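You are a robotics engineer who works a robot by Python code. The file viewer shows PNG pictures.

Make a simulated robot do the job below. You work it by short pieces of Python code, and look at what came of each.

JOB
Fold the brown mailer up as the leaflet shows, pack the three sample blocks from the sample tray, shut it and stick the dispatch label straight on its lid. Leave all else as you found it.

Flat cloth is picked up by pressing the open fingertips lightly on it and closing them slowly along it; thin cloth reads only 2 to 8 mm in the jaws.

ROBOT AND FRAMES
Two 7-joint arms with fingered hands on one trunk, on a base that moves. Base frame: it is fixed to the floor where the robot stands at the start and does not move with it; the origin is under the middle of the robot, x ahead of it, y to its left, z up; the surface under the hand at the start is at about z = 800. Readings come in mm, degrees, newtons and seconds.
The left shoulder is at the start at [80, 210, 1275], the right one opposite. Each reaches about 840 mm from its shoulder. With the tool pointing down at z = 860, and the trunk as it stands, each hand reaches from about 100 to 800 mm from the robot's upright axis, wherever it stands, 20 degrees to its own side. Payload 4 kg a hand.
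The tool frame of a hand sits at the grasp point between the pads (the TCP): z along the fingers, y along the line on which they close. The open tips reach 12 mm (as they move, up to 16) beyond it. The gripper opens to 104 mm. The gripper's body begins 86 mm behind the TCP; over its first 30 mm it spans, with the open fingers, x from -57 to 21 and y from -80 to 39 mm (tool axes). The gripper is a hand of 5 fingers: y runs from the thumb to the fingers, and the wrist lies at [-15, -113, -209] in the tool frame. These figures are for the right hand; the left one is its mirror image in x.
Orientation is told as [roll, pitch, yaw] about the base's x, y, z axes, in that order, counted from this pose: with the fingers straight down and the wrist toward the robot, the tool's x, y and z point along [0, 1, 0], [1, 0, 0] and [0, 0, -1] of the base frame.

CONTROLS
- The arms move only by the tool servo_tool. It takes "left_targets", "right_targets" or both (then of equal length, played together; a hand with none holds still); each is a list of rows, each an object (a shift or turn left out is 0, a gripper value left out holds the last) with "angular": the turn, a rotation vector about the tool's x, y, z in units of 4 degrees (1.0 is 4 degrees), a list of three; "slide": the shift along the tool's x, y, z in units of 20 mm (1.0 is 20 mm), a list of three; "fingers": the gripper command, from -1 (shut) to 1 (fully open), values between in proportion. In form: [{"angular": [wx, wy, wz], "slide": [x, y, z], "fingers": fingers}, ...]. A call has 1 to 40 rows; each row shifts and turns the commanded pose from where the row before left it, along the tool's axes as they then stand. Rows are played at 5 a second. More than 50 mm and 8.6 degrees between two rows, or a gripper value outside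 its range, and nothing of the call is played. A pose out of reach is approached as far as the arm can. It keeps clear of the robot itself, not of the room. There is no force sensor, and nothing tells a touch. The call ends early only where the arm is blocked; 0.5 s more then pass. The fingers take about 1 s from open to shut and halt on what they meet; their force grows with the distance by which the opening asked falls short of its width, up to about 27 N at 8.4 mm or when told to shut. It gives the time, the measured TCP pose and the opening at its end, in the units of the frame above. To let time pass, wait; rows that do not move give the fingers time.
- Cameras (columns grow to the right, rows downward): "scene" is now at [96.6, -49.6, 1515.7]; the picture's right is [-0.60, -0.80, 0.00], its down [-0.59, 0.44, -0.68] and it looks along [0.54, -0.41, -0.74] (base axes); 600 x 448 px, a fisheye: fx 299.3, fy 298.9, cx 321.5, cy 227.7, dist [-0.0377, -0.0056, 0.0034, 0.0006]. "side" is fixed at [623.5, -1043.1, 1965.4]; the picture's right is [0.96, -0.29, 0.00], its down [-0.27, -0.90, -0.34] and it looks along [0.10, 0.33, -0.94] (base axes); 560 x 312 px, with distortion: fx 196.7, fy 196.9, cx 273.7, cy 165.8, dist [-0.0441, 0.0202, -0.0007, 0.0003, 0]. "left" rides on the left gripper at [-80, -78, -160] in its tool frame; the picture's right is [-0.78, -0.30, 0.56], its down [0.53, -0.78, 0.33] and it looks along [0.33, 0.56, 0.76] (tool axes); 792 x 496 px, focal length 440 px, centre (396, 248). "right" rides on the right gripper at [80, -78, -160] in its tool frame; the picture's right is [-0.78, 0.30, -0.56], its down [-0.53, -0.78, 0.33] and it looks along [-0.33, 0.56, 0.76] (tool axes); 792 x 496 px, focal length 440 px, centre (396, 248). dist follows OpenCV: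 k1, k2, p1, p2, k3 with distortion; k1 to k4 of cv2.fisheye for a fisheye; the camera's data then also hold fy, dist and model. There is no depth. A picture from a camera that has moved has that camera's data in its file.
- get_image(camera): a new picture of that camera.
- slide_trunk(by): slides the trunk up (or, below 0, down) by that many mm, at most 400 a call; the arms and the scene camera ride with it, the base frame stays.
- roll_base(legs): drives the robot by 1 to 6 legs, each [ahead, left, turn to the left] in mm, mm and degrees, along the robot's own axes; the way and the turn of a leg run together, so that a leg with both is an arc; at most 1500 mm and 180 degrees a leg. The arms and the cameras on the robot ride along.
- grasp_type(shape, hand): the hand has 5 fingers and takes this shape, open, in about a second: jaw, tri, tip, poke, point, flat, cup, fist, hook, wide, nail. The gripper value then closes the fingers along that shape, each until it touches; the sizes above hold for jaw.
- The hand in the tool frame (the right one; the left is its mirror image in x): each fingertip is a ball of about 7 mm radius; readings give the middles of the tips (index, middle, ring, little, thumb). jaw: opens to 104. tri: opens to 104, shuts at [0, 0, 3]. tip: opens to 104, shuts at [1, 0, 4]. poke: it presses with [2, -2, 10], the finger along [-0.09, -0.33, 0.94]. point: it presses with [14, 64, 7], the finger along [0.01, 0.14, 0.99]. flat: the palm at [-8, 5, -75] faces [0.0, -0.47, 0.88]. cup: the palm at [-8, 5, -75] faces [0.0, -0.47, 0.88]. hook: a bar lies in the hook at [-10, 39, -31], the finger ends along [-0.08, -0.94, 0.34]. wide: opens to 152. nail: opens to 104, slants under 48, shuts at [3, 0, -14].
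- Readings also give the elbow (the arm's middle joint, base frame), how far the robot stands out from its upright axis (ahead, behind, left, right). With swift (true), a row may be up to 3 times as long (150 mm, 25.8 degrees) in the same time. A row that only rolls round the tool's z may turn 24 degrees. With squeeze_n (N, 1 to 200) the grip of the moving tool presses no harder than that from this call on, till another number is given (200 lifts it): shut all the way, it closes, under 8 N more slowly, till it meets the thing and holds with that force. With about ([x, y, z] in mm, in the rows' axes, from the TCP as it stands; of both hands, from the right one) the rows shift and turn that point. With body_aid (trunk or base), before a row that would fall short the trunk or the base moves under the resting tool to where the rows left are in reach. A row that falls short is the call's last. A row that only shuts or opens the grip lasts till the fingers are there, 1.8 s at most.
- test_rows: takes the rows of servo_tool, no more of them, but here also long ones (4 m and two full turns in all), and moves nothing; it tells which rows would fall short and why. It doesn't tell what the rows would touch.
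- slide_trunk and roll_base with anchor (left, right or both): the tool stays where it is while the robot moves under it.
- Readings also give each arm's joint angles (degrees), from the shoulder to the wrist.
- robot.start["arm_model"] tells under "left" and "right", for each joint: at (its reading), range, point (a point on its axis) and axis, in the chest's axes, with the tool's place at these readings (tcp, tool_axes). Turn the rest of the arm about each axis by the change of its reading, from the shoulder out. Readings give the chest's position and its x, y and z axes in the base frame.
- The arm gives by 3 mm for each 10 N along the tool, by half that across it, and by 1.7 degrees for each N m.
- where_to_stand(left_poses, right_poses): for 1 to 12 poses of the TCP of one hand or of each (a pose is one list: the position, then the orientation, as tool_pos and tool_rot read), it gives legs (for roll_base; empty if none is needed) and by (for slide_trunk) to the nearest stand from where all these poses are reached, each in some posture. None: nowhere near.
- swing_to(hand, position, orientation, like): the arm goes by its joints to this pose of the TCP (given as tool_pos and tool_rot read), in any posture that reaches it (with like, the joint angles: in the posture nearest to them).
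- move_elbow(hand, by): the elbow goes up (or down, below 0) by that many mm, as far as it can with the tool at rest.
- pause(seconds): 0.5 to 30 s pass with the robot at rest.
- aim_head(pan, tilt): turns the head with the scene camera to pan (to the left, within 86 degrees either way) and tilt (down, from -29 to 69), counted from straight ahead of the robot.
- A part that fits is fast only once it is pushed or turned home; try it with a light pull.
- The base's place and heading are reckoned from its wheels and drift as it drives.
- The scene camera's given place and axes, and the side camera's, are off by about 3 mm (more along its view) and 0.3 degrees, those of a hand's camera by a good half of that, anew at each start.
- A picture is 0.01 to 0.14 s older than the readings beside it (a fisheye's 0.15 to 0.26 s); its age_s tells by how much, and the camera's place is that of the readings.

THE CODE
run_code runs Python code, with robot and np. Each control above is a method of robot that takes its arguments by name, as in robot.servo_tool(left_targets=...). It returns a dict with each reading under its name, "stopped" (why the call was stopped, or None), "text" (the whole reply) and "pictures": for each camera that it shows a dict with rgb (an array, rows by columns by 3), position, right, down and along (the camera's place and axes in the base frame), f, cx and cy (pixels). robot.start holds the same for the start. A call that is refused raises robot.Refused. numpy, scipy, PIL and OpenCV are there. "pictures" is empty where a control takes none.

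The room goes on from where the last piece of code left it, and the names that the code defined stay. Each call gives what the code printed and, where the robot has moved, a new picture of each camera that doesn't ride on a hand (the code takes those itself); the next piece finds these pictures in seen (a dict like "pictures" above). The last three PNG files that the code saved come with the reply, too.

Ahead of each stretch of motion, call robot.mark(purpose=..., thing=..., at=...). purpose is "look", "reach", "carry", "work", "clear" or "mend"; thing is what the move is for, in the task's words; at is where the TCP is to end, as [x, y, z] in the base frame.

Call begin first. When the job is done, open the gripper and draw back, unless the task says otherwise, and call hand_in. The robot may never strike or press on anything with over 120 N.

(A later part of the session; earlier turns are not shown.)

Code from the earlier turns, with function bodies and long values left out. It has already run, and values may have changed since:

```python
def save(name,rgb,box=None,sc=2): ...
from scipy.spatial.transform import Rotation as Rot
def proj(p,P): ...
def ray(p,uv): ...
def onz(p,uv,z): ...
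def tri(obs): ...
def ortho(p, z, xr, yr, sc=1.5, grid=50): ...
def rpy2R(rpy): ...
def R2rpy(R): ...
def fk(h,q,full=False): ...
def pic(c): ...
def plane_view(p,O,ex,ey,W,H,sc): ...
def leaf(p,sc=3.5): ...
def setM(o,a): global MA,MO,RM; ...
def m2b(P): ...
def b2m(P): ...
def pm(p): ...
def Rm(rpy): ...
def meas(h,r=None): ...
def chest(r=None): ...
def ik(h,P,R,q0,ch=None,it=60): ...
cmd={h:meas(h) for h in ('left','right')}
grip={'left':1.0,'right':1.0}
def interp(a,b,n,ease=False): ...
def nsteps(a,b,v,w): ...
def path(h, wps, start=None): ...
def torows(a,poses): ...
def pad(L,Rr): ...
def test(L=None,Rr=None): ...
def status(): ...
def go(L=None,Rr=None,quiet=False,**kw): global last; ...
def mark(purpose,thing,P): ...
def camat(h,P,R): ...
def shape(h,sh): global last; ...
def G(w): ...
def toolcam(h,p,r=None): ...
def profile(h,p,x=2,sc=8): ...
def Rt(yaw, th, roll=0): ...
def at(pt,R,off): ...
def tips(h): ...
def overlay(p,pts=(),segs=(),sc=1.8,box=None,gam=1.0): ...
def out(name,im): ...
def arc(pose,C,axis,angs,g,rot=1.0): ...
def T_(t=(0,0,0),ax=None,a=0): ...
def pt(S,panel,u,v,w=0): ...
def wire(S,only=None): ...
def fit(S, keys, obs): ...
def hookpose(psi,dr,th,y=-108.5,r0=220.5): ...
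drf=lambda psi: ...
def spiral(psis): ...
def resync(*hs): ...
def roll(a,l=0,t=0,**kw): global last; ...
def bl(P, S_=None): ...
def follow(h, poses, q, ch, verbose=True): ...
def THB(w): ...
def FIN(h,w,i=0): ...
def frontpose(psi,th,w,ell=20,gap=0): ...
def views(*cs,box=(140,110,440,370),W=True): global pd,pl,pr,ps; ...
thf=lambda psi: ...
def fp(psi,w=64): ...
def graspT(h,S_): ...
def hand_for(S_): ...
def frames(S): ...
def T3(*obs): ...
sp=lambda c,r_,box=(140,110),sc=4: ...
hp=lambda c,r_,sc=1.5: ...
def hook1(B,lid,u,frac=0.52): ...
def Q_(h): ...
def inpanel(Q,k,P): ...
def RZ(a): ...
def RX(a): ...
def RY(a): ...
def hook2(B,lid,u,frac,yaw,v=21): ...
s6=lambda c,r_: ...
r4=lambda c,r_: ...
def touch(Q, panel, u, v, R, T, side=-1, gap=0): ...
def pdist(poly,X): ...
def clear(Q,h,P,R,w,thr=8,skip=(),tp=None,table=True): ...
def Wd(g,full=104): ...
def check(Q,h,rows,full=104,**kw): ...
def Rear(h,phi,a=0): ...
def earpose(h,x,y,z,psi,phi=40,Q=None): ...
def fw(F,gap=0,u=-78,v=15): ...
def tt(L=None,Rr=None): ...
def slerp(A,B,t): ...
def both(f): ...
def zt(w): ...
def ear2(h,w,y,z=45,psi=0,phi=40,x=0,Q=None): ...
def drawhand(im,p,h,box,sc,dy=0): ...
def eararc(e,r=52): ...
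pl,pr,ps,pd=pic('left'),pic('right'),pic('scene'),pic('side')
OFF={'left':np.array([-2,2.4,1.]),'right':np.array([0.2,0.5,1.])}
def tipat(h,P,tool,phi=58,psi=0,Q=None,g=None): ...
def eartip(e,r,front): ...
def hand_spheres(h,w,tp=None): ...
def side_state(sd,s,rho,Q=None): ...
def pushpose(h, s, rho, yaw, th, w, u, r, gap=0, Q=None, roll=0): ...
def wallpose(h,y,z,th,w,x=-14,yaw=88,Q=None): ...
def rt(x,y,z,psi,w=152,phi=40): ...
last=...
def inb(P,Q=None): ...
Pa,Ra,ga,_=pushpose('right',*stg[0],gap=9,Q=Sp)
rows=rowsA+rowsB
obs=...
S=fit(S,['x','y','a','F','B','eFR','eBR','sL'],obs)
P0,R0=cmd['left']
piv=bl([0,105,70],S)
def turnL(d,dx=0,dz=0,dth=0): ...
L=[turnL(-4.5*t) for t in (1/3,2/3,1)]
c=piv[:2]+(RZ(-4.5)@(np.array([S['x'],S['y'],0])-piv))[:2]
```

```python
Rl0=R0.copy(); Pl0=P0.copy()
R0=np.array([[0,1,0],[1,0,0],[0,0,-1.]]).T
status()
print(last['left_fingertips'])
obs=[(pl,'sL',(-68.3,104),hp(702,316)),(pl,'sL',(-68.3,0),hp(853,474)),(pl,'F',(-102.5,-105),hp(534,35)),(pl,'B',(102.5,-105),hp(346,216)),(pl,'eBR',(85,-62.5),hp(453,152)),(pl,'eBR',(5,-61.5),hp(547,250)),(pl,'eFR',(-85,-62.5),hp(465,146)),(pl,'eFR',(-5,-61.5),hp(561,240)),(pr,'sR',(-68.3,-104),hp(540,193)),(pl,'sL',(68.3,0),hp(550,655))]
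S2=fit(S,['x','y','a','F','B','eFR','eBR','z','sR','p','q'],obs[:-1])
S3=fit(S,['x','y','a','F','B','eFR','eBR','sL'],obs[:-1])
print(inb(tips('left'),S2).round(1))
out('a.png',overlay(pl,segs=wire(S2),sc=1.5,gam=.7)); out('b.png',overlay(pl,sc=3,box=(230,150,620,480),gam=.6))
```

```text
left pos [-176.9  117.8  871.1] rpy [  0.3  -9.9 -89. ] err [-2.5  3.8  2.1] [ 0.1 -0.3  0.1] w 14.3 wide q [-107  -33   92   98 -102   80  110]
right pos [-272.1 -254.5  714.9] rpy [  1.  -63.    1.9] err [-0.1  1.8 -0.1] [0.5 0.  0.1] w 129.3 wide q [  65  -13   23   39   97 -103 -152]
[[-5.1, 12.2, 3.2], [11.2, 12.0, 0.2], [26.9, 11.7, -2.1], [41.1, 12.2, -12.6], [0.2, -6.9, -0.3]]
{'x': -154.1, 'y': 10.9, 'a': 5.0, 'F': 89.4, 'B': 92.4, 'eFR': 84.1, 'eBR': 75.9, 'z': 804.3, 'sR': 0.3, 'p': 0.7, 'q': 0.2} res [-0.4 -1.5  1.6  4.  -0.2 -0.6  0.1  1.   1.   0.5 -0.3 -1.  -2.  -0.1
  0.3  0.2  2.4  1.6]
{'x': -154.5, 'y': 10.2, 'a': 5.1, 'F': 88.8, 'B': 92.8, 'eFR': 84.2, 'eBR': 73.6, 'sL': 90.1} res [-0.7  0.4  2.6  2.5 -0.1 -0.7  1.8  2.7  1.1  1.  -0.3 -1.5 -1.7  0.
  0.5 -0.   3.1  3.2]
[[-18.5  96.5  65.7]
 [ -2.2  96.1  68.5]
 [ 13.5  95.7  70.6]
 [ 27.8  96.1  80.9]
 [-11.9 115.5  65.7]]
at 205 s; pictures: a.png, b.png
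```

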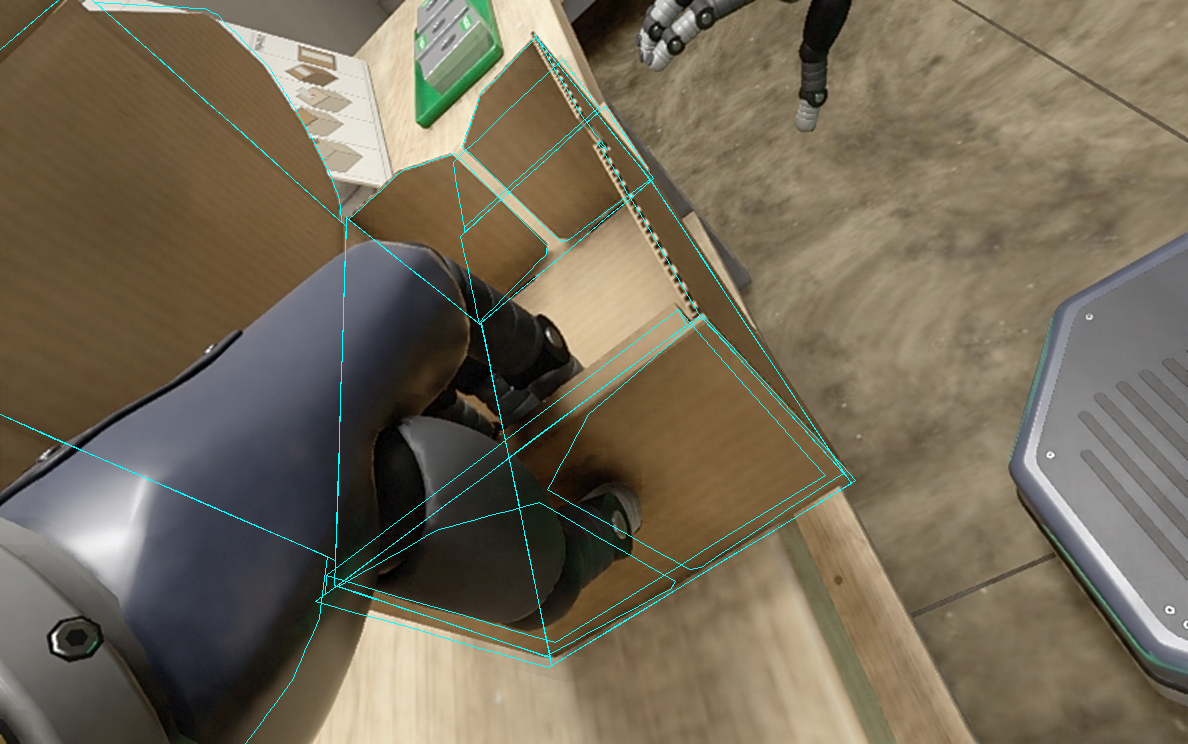

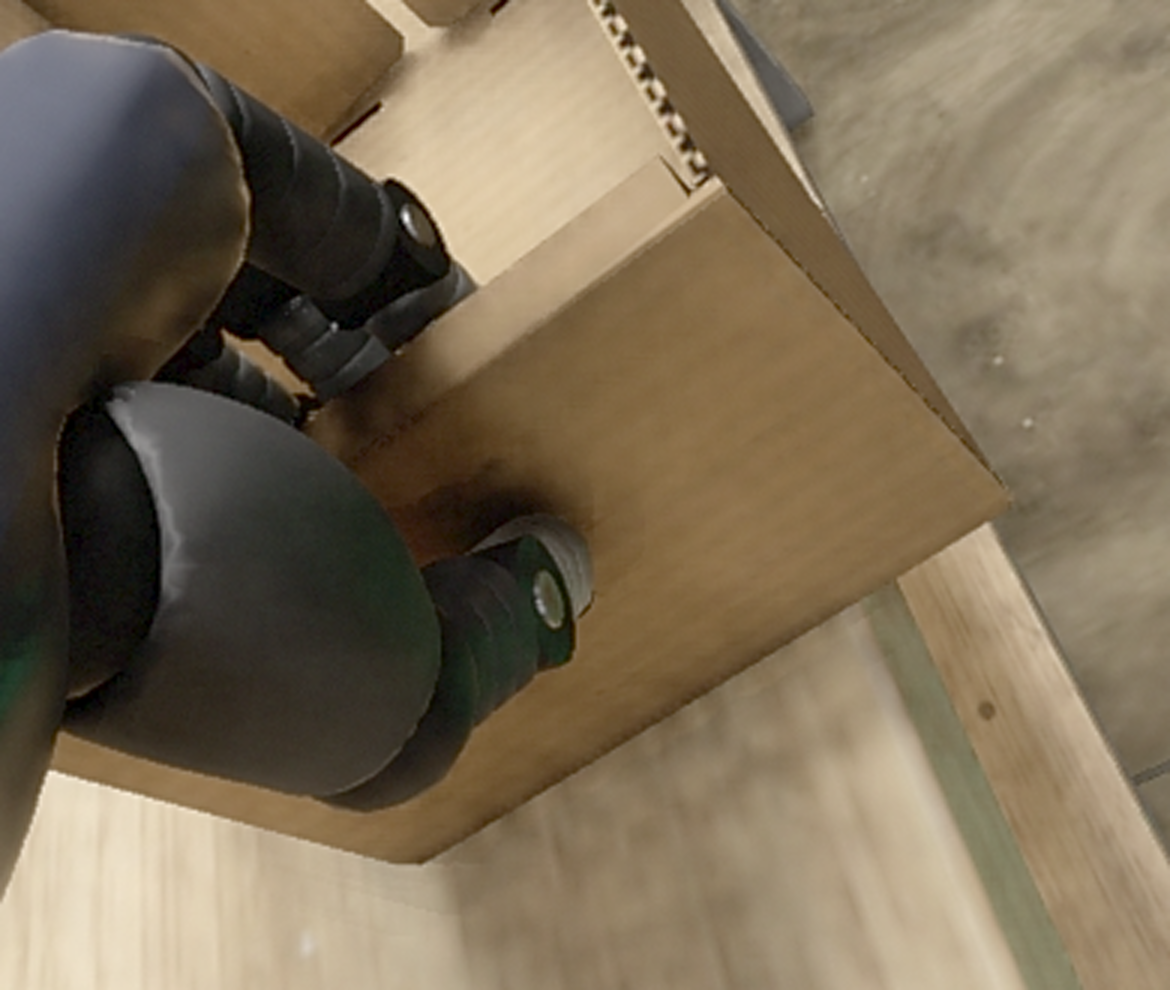

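```python
S.update({k:S3[k] for k in ('x','y','a','F','B','eFR','eBR','sL')})
Pl0,Rl0=cmd['left']; piv=tips('left')[[0,4]].mean(0)-OFF['left']
def turnL(d,dx=0,dz=0,dth=0,dy=0): 
    return piv+RZ(d)@(Pl0-piv)+[dx,dy,dz],RZ(d)@Rl0@Rot.from_euler('x',-dth,degrees=True).as_matrix(),grip['left']
for d,dth in ((-6,0),(-9,0),(-12,0),(-9,4),(-12,4),(-15,4)): print(d,dth,tt([turnL(d/3,0,0,dth/3),turnL(d*2/3,0,0,dth*2/3),turnL(d,0,0,dth)],None))
print(last['text'][:900])
```

```text
-6 0 every row is in reach
-9 0 left hand would fall short: row 1 (row 1: joint 1 at its end (1 is at the shoulder); short by 2.0 mm and 3.0 degrees; another posture of the arm reaches the last pose; with body_aid the robot looks for a place from which the rows are in reach)
-12 0 left hand would fall short: row 1, 2, 3 (row 1: joint 1 at its end (1 is at the shoulder); short by 2.0 mm and 4.0 degrees; another posture of the arm reaches the last pose; with body_aid the robot looks for a place from which the rows are in reach)
-9 4 left hand would fall short: row 1, 2, 3 (row 1: joint 1 at its end (1 is at the shoulder); short by 2.0 mm and 3.0 degrees; another posture of the arm reaches the last pose; with body_aid the robot looks for a place from which the rows are in reach)
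-12 4 left hand would fall short: row 1, 2, 3 (row 1: joint 1 at its end (1 is at the shoulder); short by 2.0 mm and 4.0 degrees; another posture of the arm reaches the last pose; with body_aid the robot looks for a place from which the rows are in reach)
-15 4 left hand would fall short: row 1, 2, 3 (row 1: joint 1 at its end (1 is at the shoulder); short by 2.0 mm and 5.0 degrees; another posture of the arm reaches the last pose; with body_aid the robot looks for a place from which the rows are in reach)
time: 204.6
left_tool_pos: [402.9, -306.7, 871.1]
left_tool_rot: [0.3, -9.9, -113.5]
left_grip_width: 14.3
left_shape: wide
left_fingertips: [[-5.1, 12.2, 3.2], [11.2, 12.0, 0.2], [26.9, 11.7, -2.1], [41.1, 12.2, -12.6], [0.2, -6.9, -0.3]]
left_joint angles: [-107.0, -33.4, 91.7, 97.8, -102.5, 80.2, 109.5]
left_elbow: [267.8, 39.5, 1004.3]
right_tool_pos: [161.9, -606.0, 714.9]
right_tool_rot: [1.0, -63.0, -22.6]
right_grip_width: 129.3
right_shape: wide
right_fingertips: [[6.7, 72.1, -5.6], [-10.7, 72.6, -4.5], [-27.2, 71.3, -7.4], [-43.0, 67.6, -26.1], [-0.5, -71.5, -6.3]]
right_joint angles: [65.2, -13.2, 22.6, 38.8, 97.2, -103.2, -152.1]
right_elbow: [12.0, -397.7, 967.2]
left joints allow a turn about the tool's z of: [0.0, -60.0]
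trunk travel left (down, up): [-630.0, 210.0]
robot x, y, heading: [15.0, -257.9, -24.0]
stands out: [434.0, 270.0, 446.0, 330.0]
chest position: [17.1, -
at 205 s; pictures: scene, side
```

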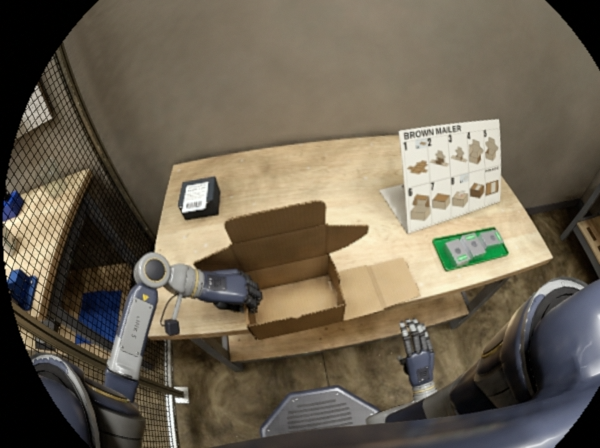

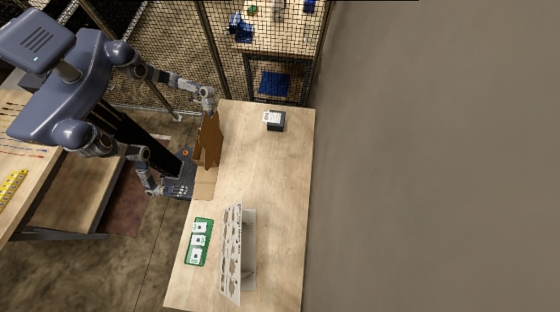

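```python
def rtip(X,yaw,th,w,h='right'):
    R=Rt(yaw,th); m=1 if h=='right' else -1
    return at(np.array(X,float)-OFF[h],R,[-11*m,w/2+7.5,zt(w)+1]),R,w/152*2-1
pull=[rtip([-236,-268,822],2,54,130)+(25,),rtip([-190,-262,832],2,46,130)+(25,),rtip([-152,-258,822],2,44,130)+(20,),rtip([-148,-258,807.5],2,44,130)+(6,3)]
rows=path('right',pull)
check(S,'right',rows,full=152,thr=9)
drag=path('right',[rtip([-180,-257,807.5],2,44,130)+(8,)],start=rows[-1])
print(len(rows),len(drag),tt(None,rows+drag))
```

```text
r 6 [-201 -249  763] 130 {'rR': ('index', 6)}
r 7 [-199 -249  758] 130 {'rR': ('index', 1), 'table': ('index', 5)}
r 8 [-198 -249  753] 130 {'rR': ('index', -4), 'table': ('index', 0)}
9 5 every row is in reach
at 205 s; pictures: scene, side
```

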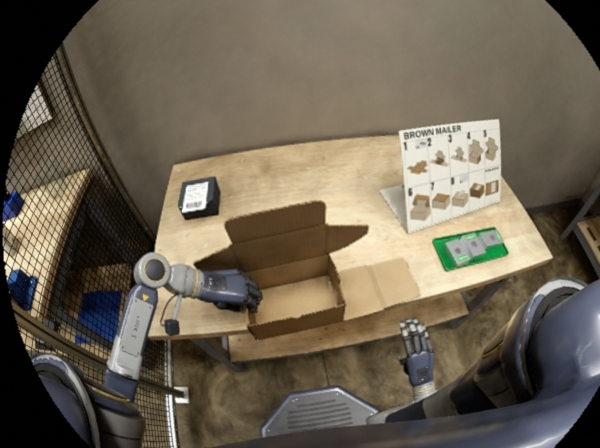

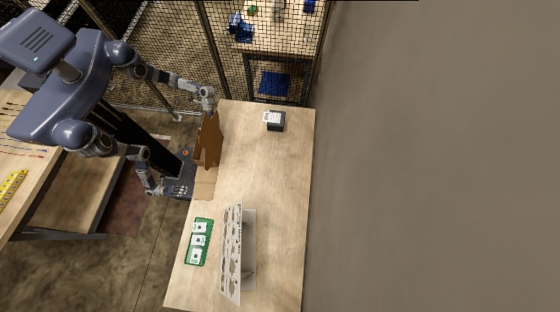

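```python
pull[-1]=rtip([-148,-258,806.5],2,44,130)+(6,3)
rows=path('right',pull)
drag=path('right',[rtip([-179,-257,806.5],2,44,130)+(8,)],start=rows[-1])
mark('mend','right side panel of the mailer',drag[-1][0])
if go(None,rows,quiet=True):
    shape('left','tri')
    go(None,drag)
print(tips('right').round(1)); print(last['left_fingertips'])
views('left','right','scene',box=(160,160,460,420),W=False)
```

```text
left pos [-177.6  116.8  869.5] rpy [  0.2  -9.9 -89. ] err [-3.2  2.8  0.5] [ 0.1 -0.2  0.1] w 98.1 tri q [-107  -33   91   98 -103   80  109]
right pos [-229.2 -246.2  754.7] rpy [  0.5 -44.8   1.6] err [-0.4  2.   2.5] [ 0.4 -0.8 -0.1] w 128.5 wide q [  73  -32    2   80   94  -75 -131]
[[-182.  -238.8  808.6]
 [-180.2 -255.2  808.3]
 [-182.9 -272.2  810. ]
 [-199.1 -288.1  820.2]
 [-284.4 -248.3  708.8]]
[[-9.2, 57.1, 3.6], [9.4, 59.2, 4.0], [25.2, -6.8, -54.8], [35.2, -7.9, -60.5], [0.0, -58.5, 2.4]]
at 210 s; pictures: scene, side, a.png, b.png, c.png
```

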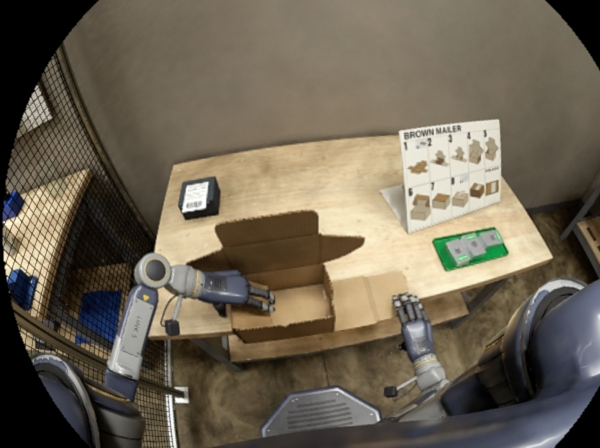

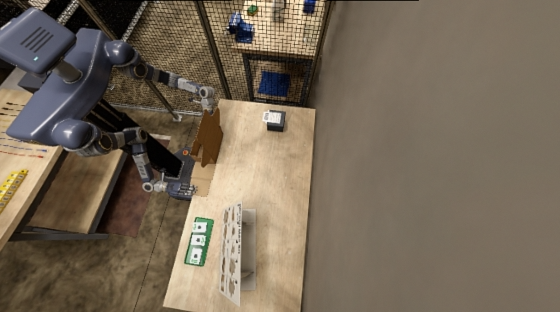

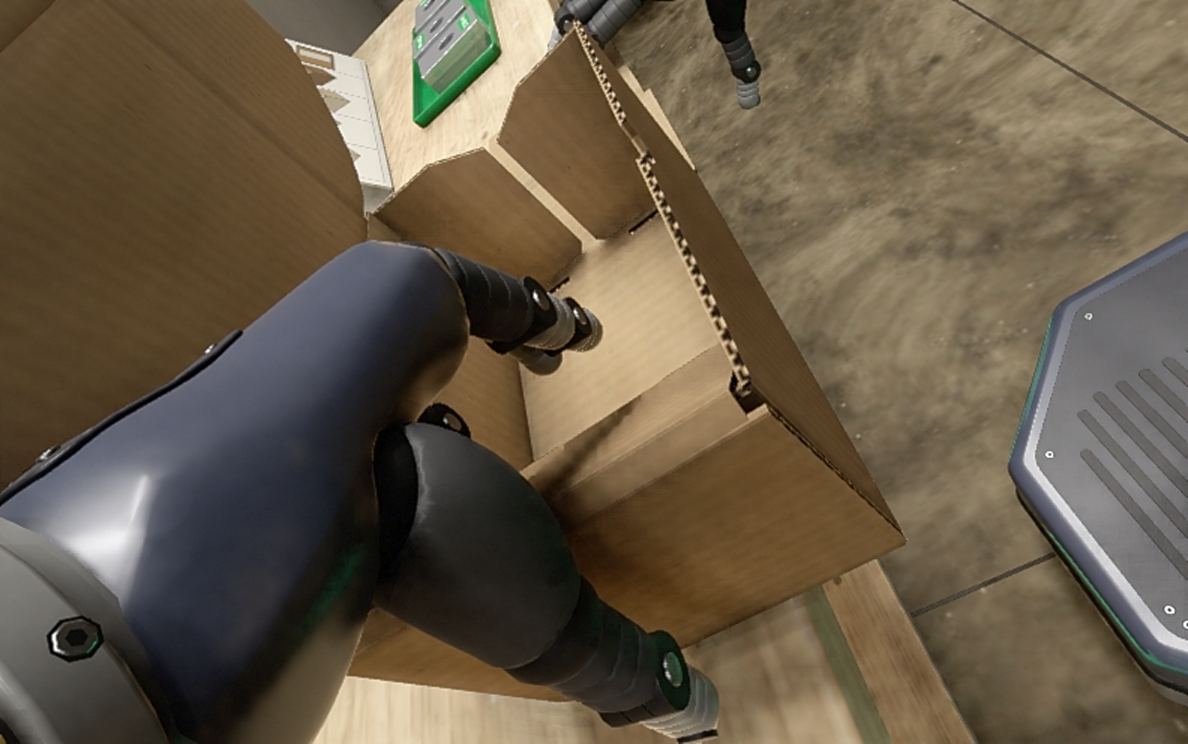

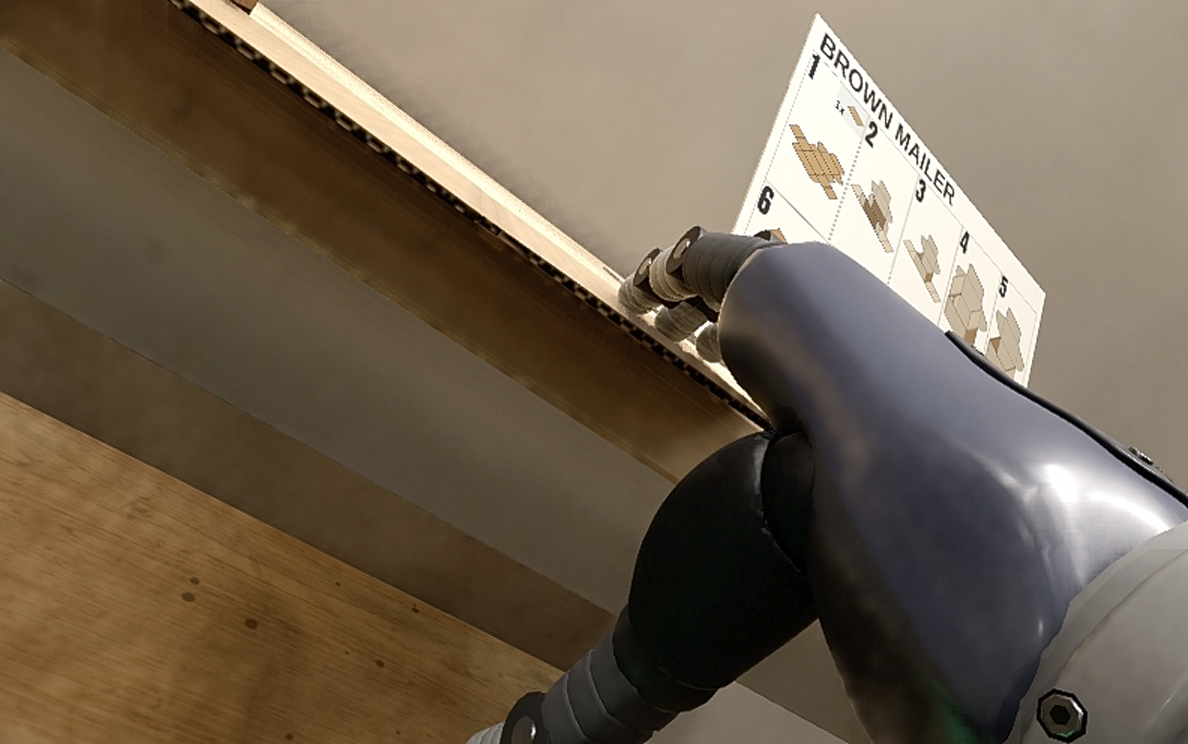

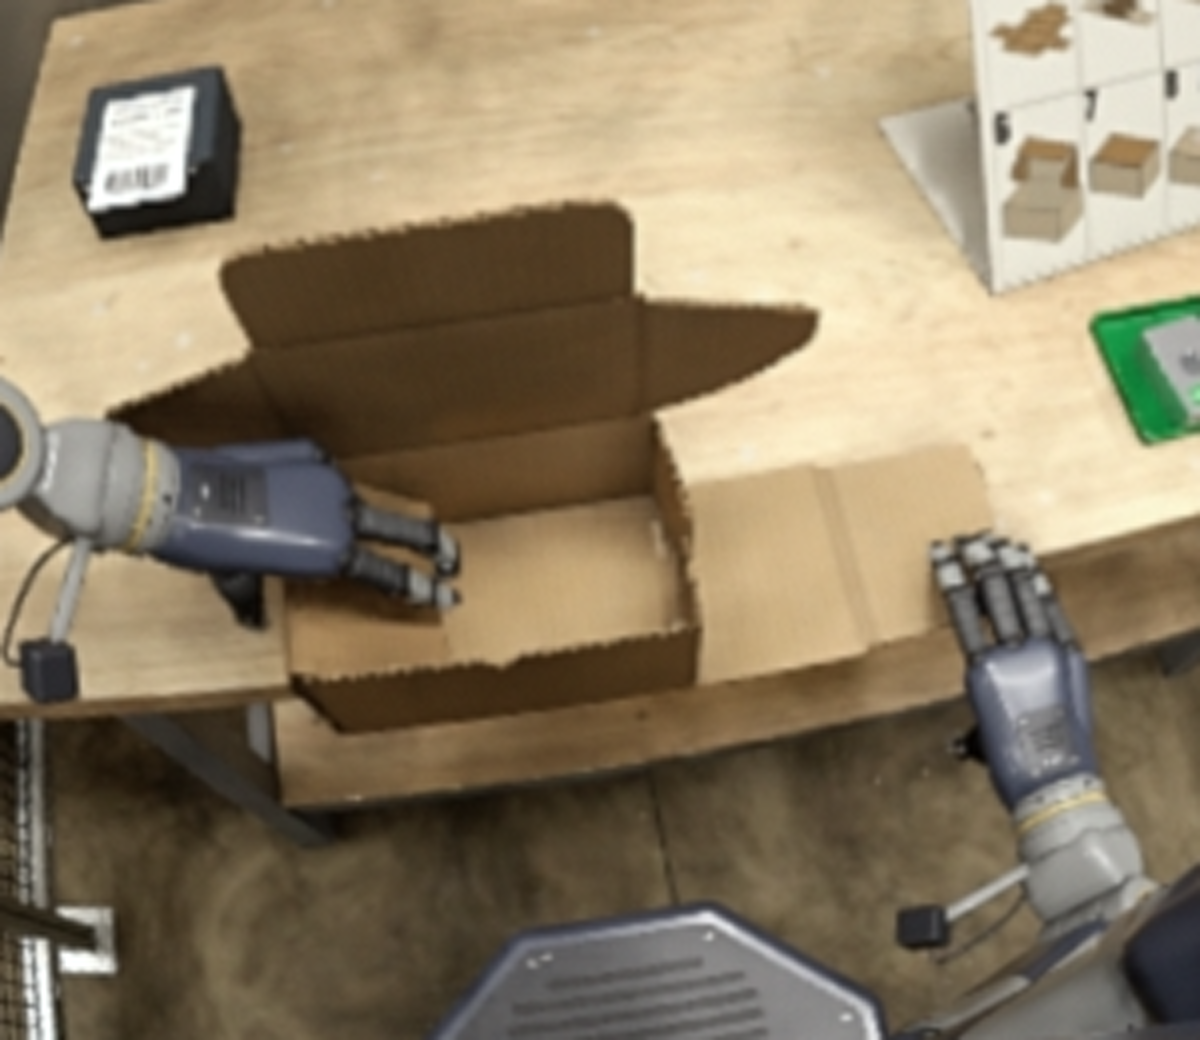

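```python
obs=[(pl,'sL',(-68.3,104),hp(768,405)),(pl,'sL',(-68.3,0),hp(905,540)),(pl,'F',(-102.5,-105),hp(577,24)),(pl,'B',(102.5,-105),hp(369,214)),(pl,'eBR',(85,-62.5),hp(485,148)),(pl,'eBR',(5,-61.5),hp(581,250)),(pl,'eFR',(-85,-62.5),hp(497,139)),(pl,'eFR',(-5,-61.5),hp(595,238)),(pl,'F',(-102.5,105),hp(745,390)),(pl,'sR',(-68.3,0),hp(694,168)),(pl,'rL',(-61,101.5),hp(722,344))]
S.update(tL=70,rL=70)
S=fit(S,['x','y','a','F','B','eFR','eBR','sL','rL'],obs)
out('a.png',overlay(pl,segs=wire(S),sc=1.5,gam=.7)); out('b.png',overlay(pl,sc=4,box=(330,180,620,420),gam=.6)); out('c.png',overlay(ps,segs=wire(S),sc=6,box=(190,190,390,360)))
print(inb(tips('left')).round(1))
```

```text
{'x': -167.0, 'y': 32.5, 'a': 0.8, 'F': 89.5, 'B': 92.6, 'eFR': 83.7, 'eBR': 80.0, 'sL': 87.2, 'rL': 65.8} res [-5.6  4.   1.   2.7 -4.3 -2.1 -1.1 -1.2  0.2  0.3 -0.6 -0.  -4.4 -0.1
 -1.2  0.3 -0.3 -2.6  0.3  5.4 14.2 -9.9]
[[-18.4  27.5  72.7]
 [  0.2  25.5  72.8]
 [ 15.5 100.7 119.4]
 [ 25.4 102.8 124.9]
 [ -9.7 141.6  54.1]]
at 210 s; pictures: a.png, b.png, c.png
```

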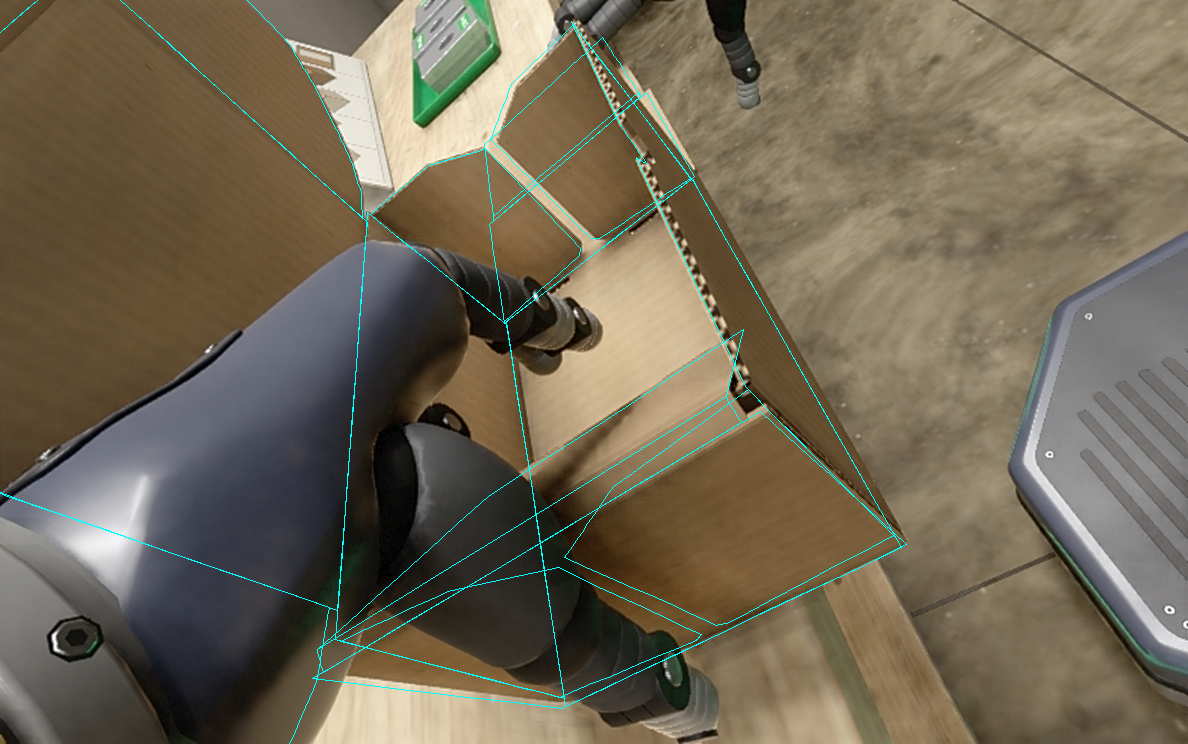

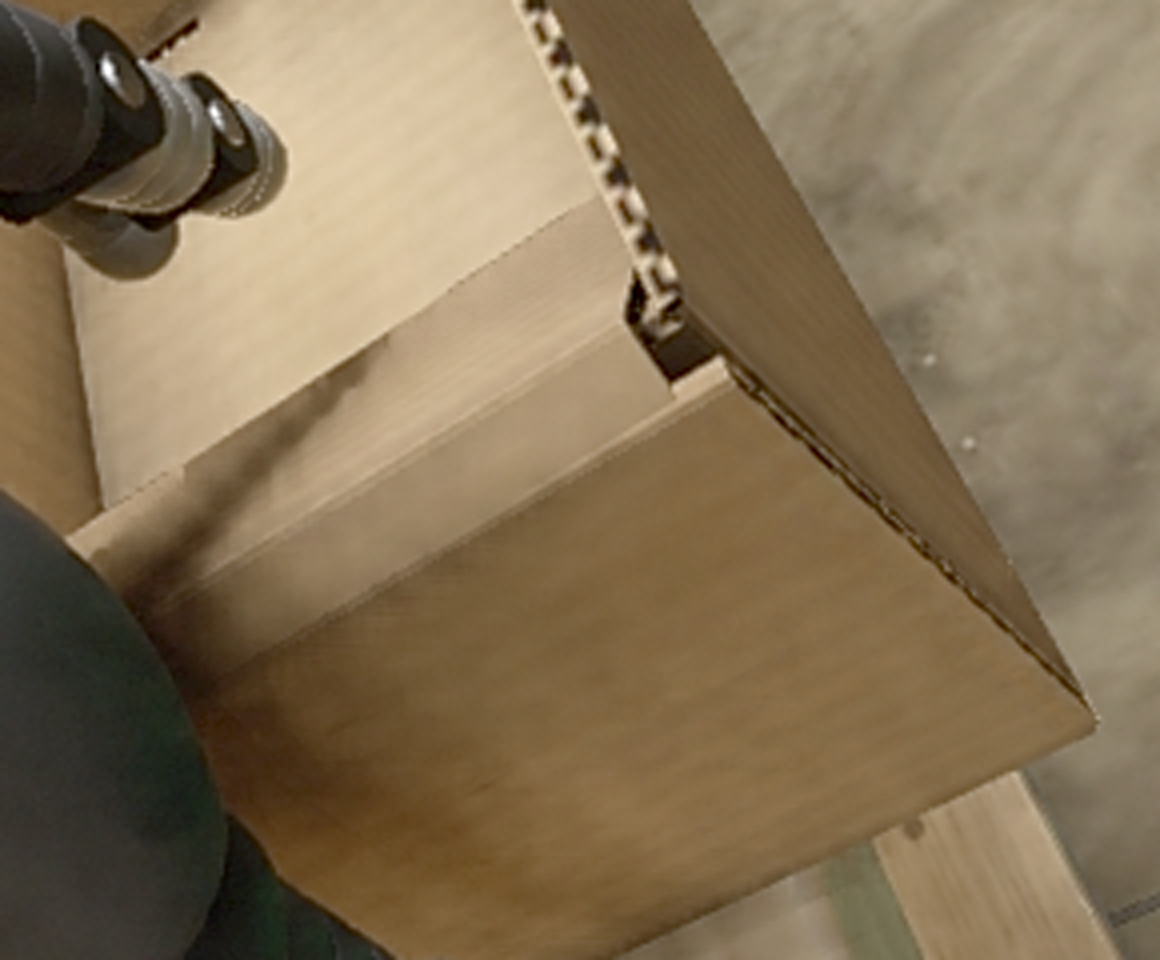

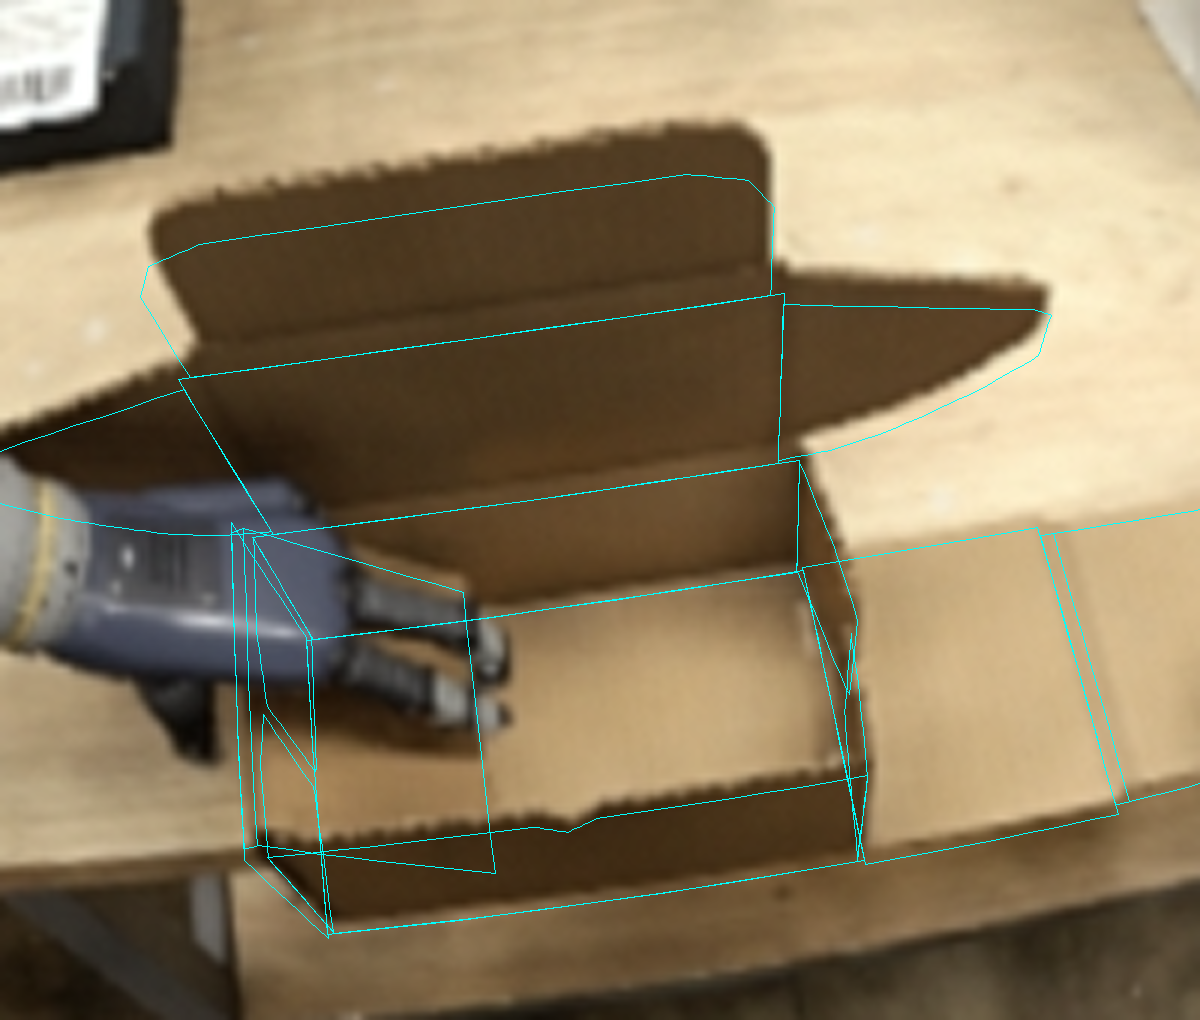

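```python
def tripose(h,y,z,th,w,x=-14,yaw=88,Q=None):
    P,R,_=wallpose(h,y,z,th,w,x,yaw,Q); return P,R,G(w)
wp=[tripose('left',88,82,11,72)+(12,2),tripose('left',95,87,12,48)+(8,2),tripose('left',99,87,12,30)+(5,2),tripose('left',103,86,11,16)+(5,2),tripose('left',106,85,10,0)+(5,3)]
rows=path('left',wp); rows+=[rows[-1]]*2
print(tt(rows,None))
mark('mend','left roll-over panel of the mailer',rows[-1][0])
go(rows,None)
print(last['left_fingertips']); print(inb(tips('left')).round(1))
views('left','scene',box=(160,160,460,420),W=False); out('c.png',overlay(pl,sc=4,box=(330,180,620,420),gam=.6))
```

```text
every row is in reach
left pos [-183.2  138.6  887.8] rpy [  0.3 -10.2 -87.4] err [-2.7  2.7  0.8] [-0.2 -0.3 -0.1] w 12.2 tri q [-102  -35   92  100 -100   82  110]
right pos [-229.4 -246.1  754.9] rpy [  0.5 -44.8   1.5] err [-0.6  2.1  2.7] [ 0.4 -0.8 -0.2] w 129.7 wide q [  73  -32    2   80   94  -75 -131]
[[-7.8, 12.5, 3.0], [7.0, 12.6, 3.2], [25.1, -7.2, -62.4], [36.9, -7.1, -69.3], [-0.4, -6.0, 0.5]]
[[-22.1  93.2  84. ]
 [ -7.3  93.5  83.9]
 [  9.5 125.2 145.1]
 [ 21.2 126.7 151.9]
 [-15.3 112.1  83.2]]
at 215 s; pictures: scene, side, a.png, b.png, c.png
```

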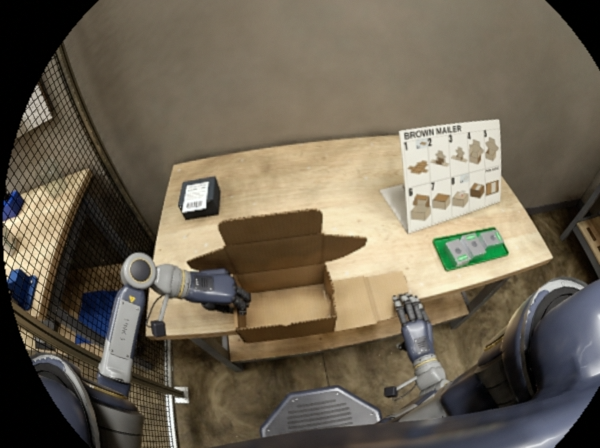

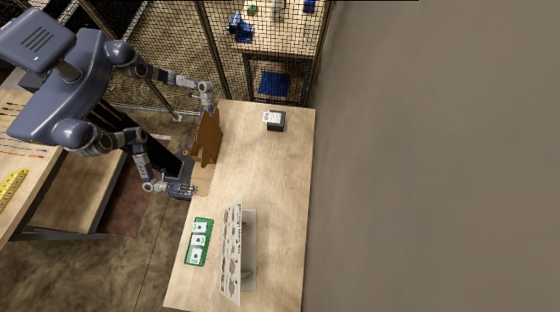

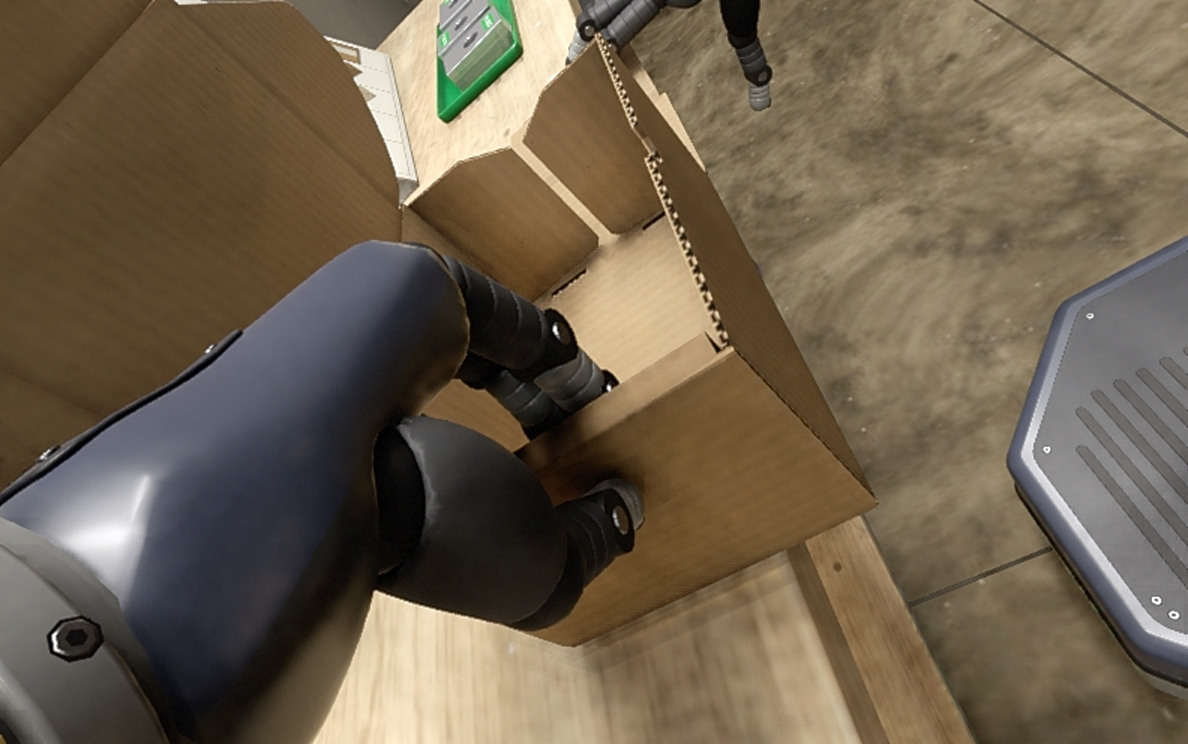

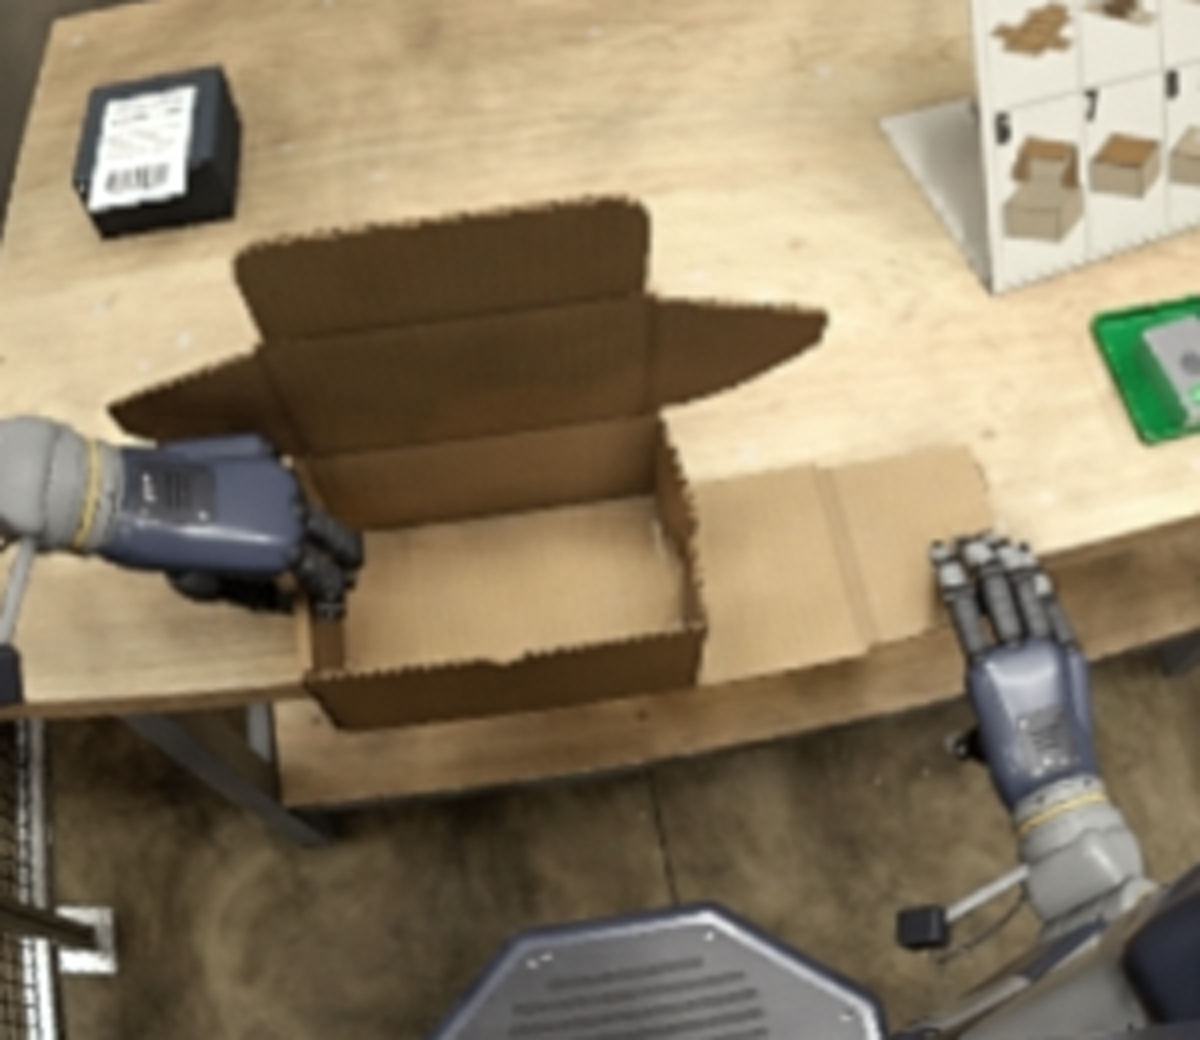

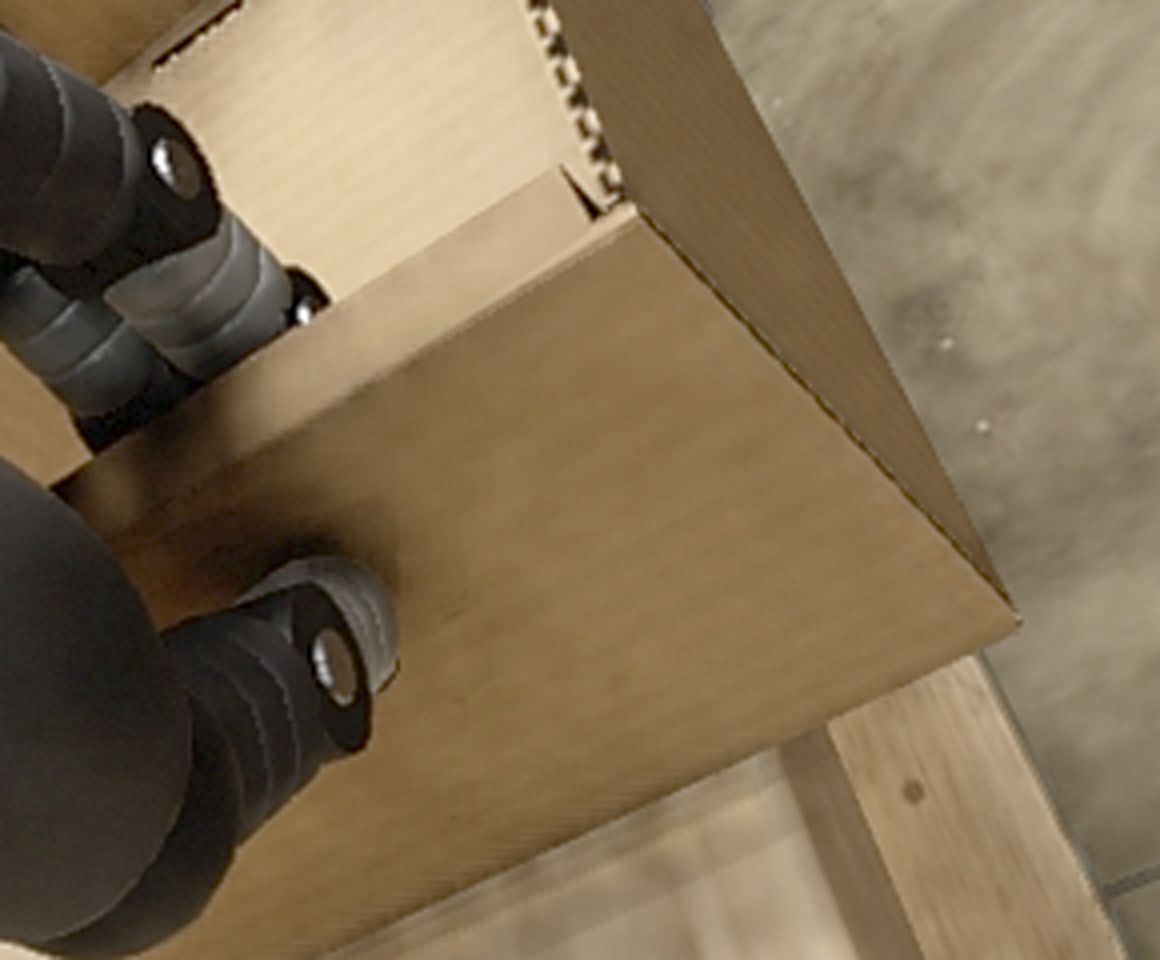

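```python
obs=[(pl,'sL',(-68.3,104),hp(733,349)),(pl,'sL',(-68.3,0),hp(877,504)),(pl,'sL',(68.3,0),hp(572,646)),(pl,'F',(-102.5,-105),hp(599,35)),(pl,'B',(102.5,-105),hp(404,205)),(pl,'eBR',(85,-62.5),hp(510,146)),(pl,'eBR',(5,-61.5),hp(599,243)),(pl,'eFR',(-85,-62.5),hp(522,139)),(pl,'eFR',(-5,-61.5),hp(613,233)),(pl,'sR',(-68.3,0),hp(706,172))]
S.update(tL=85,rL=95,sL=90)
S2=fit(S,['x','y','a','F','B','eFR','eBR','z','q'],obs)
print(pt(S2,'base',0,108),pt(S2,'base',0,-108),inb(tips('left'),S2).round(1))
out('a.png',overlay(pl,segs=wire(S2),sc=1.5,gam=.7)); out('c.png',overlay(ps,segs=wire(S2),sc=6,box=(190,190,390,360)))
```

```text
{'x': -168.7, 'y': 27.8, 'a': 0.4, 'F': 89.6, 'B': 90.8, 'eFR': 84.9, 'eBR': 81.4, 'z': 802.8, 'q': 1.2} res [ 0.2  0.7  0.5 -1.4 -1.1 -0.2 -1.1 -1.4 -0.1  0.1  0.5  1.1  0.  -1.2
 -0.3  0.1  0.  -0.1  1.3  2.5]
[-169.3952176   135.73315167  804.96067549] [-167.96094568  -80.21732245  800.56345005] [[-21.   99.5  82.3]
 [ -6.2  99.9  82.1]
 [ 10.3 133.  142.6]
 [ 22.  134.7 149.5]
 [-14.4 118.4  81.1]]
at 215 s; pictures: a.png, c.png
```

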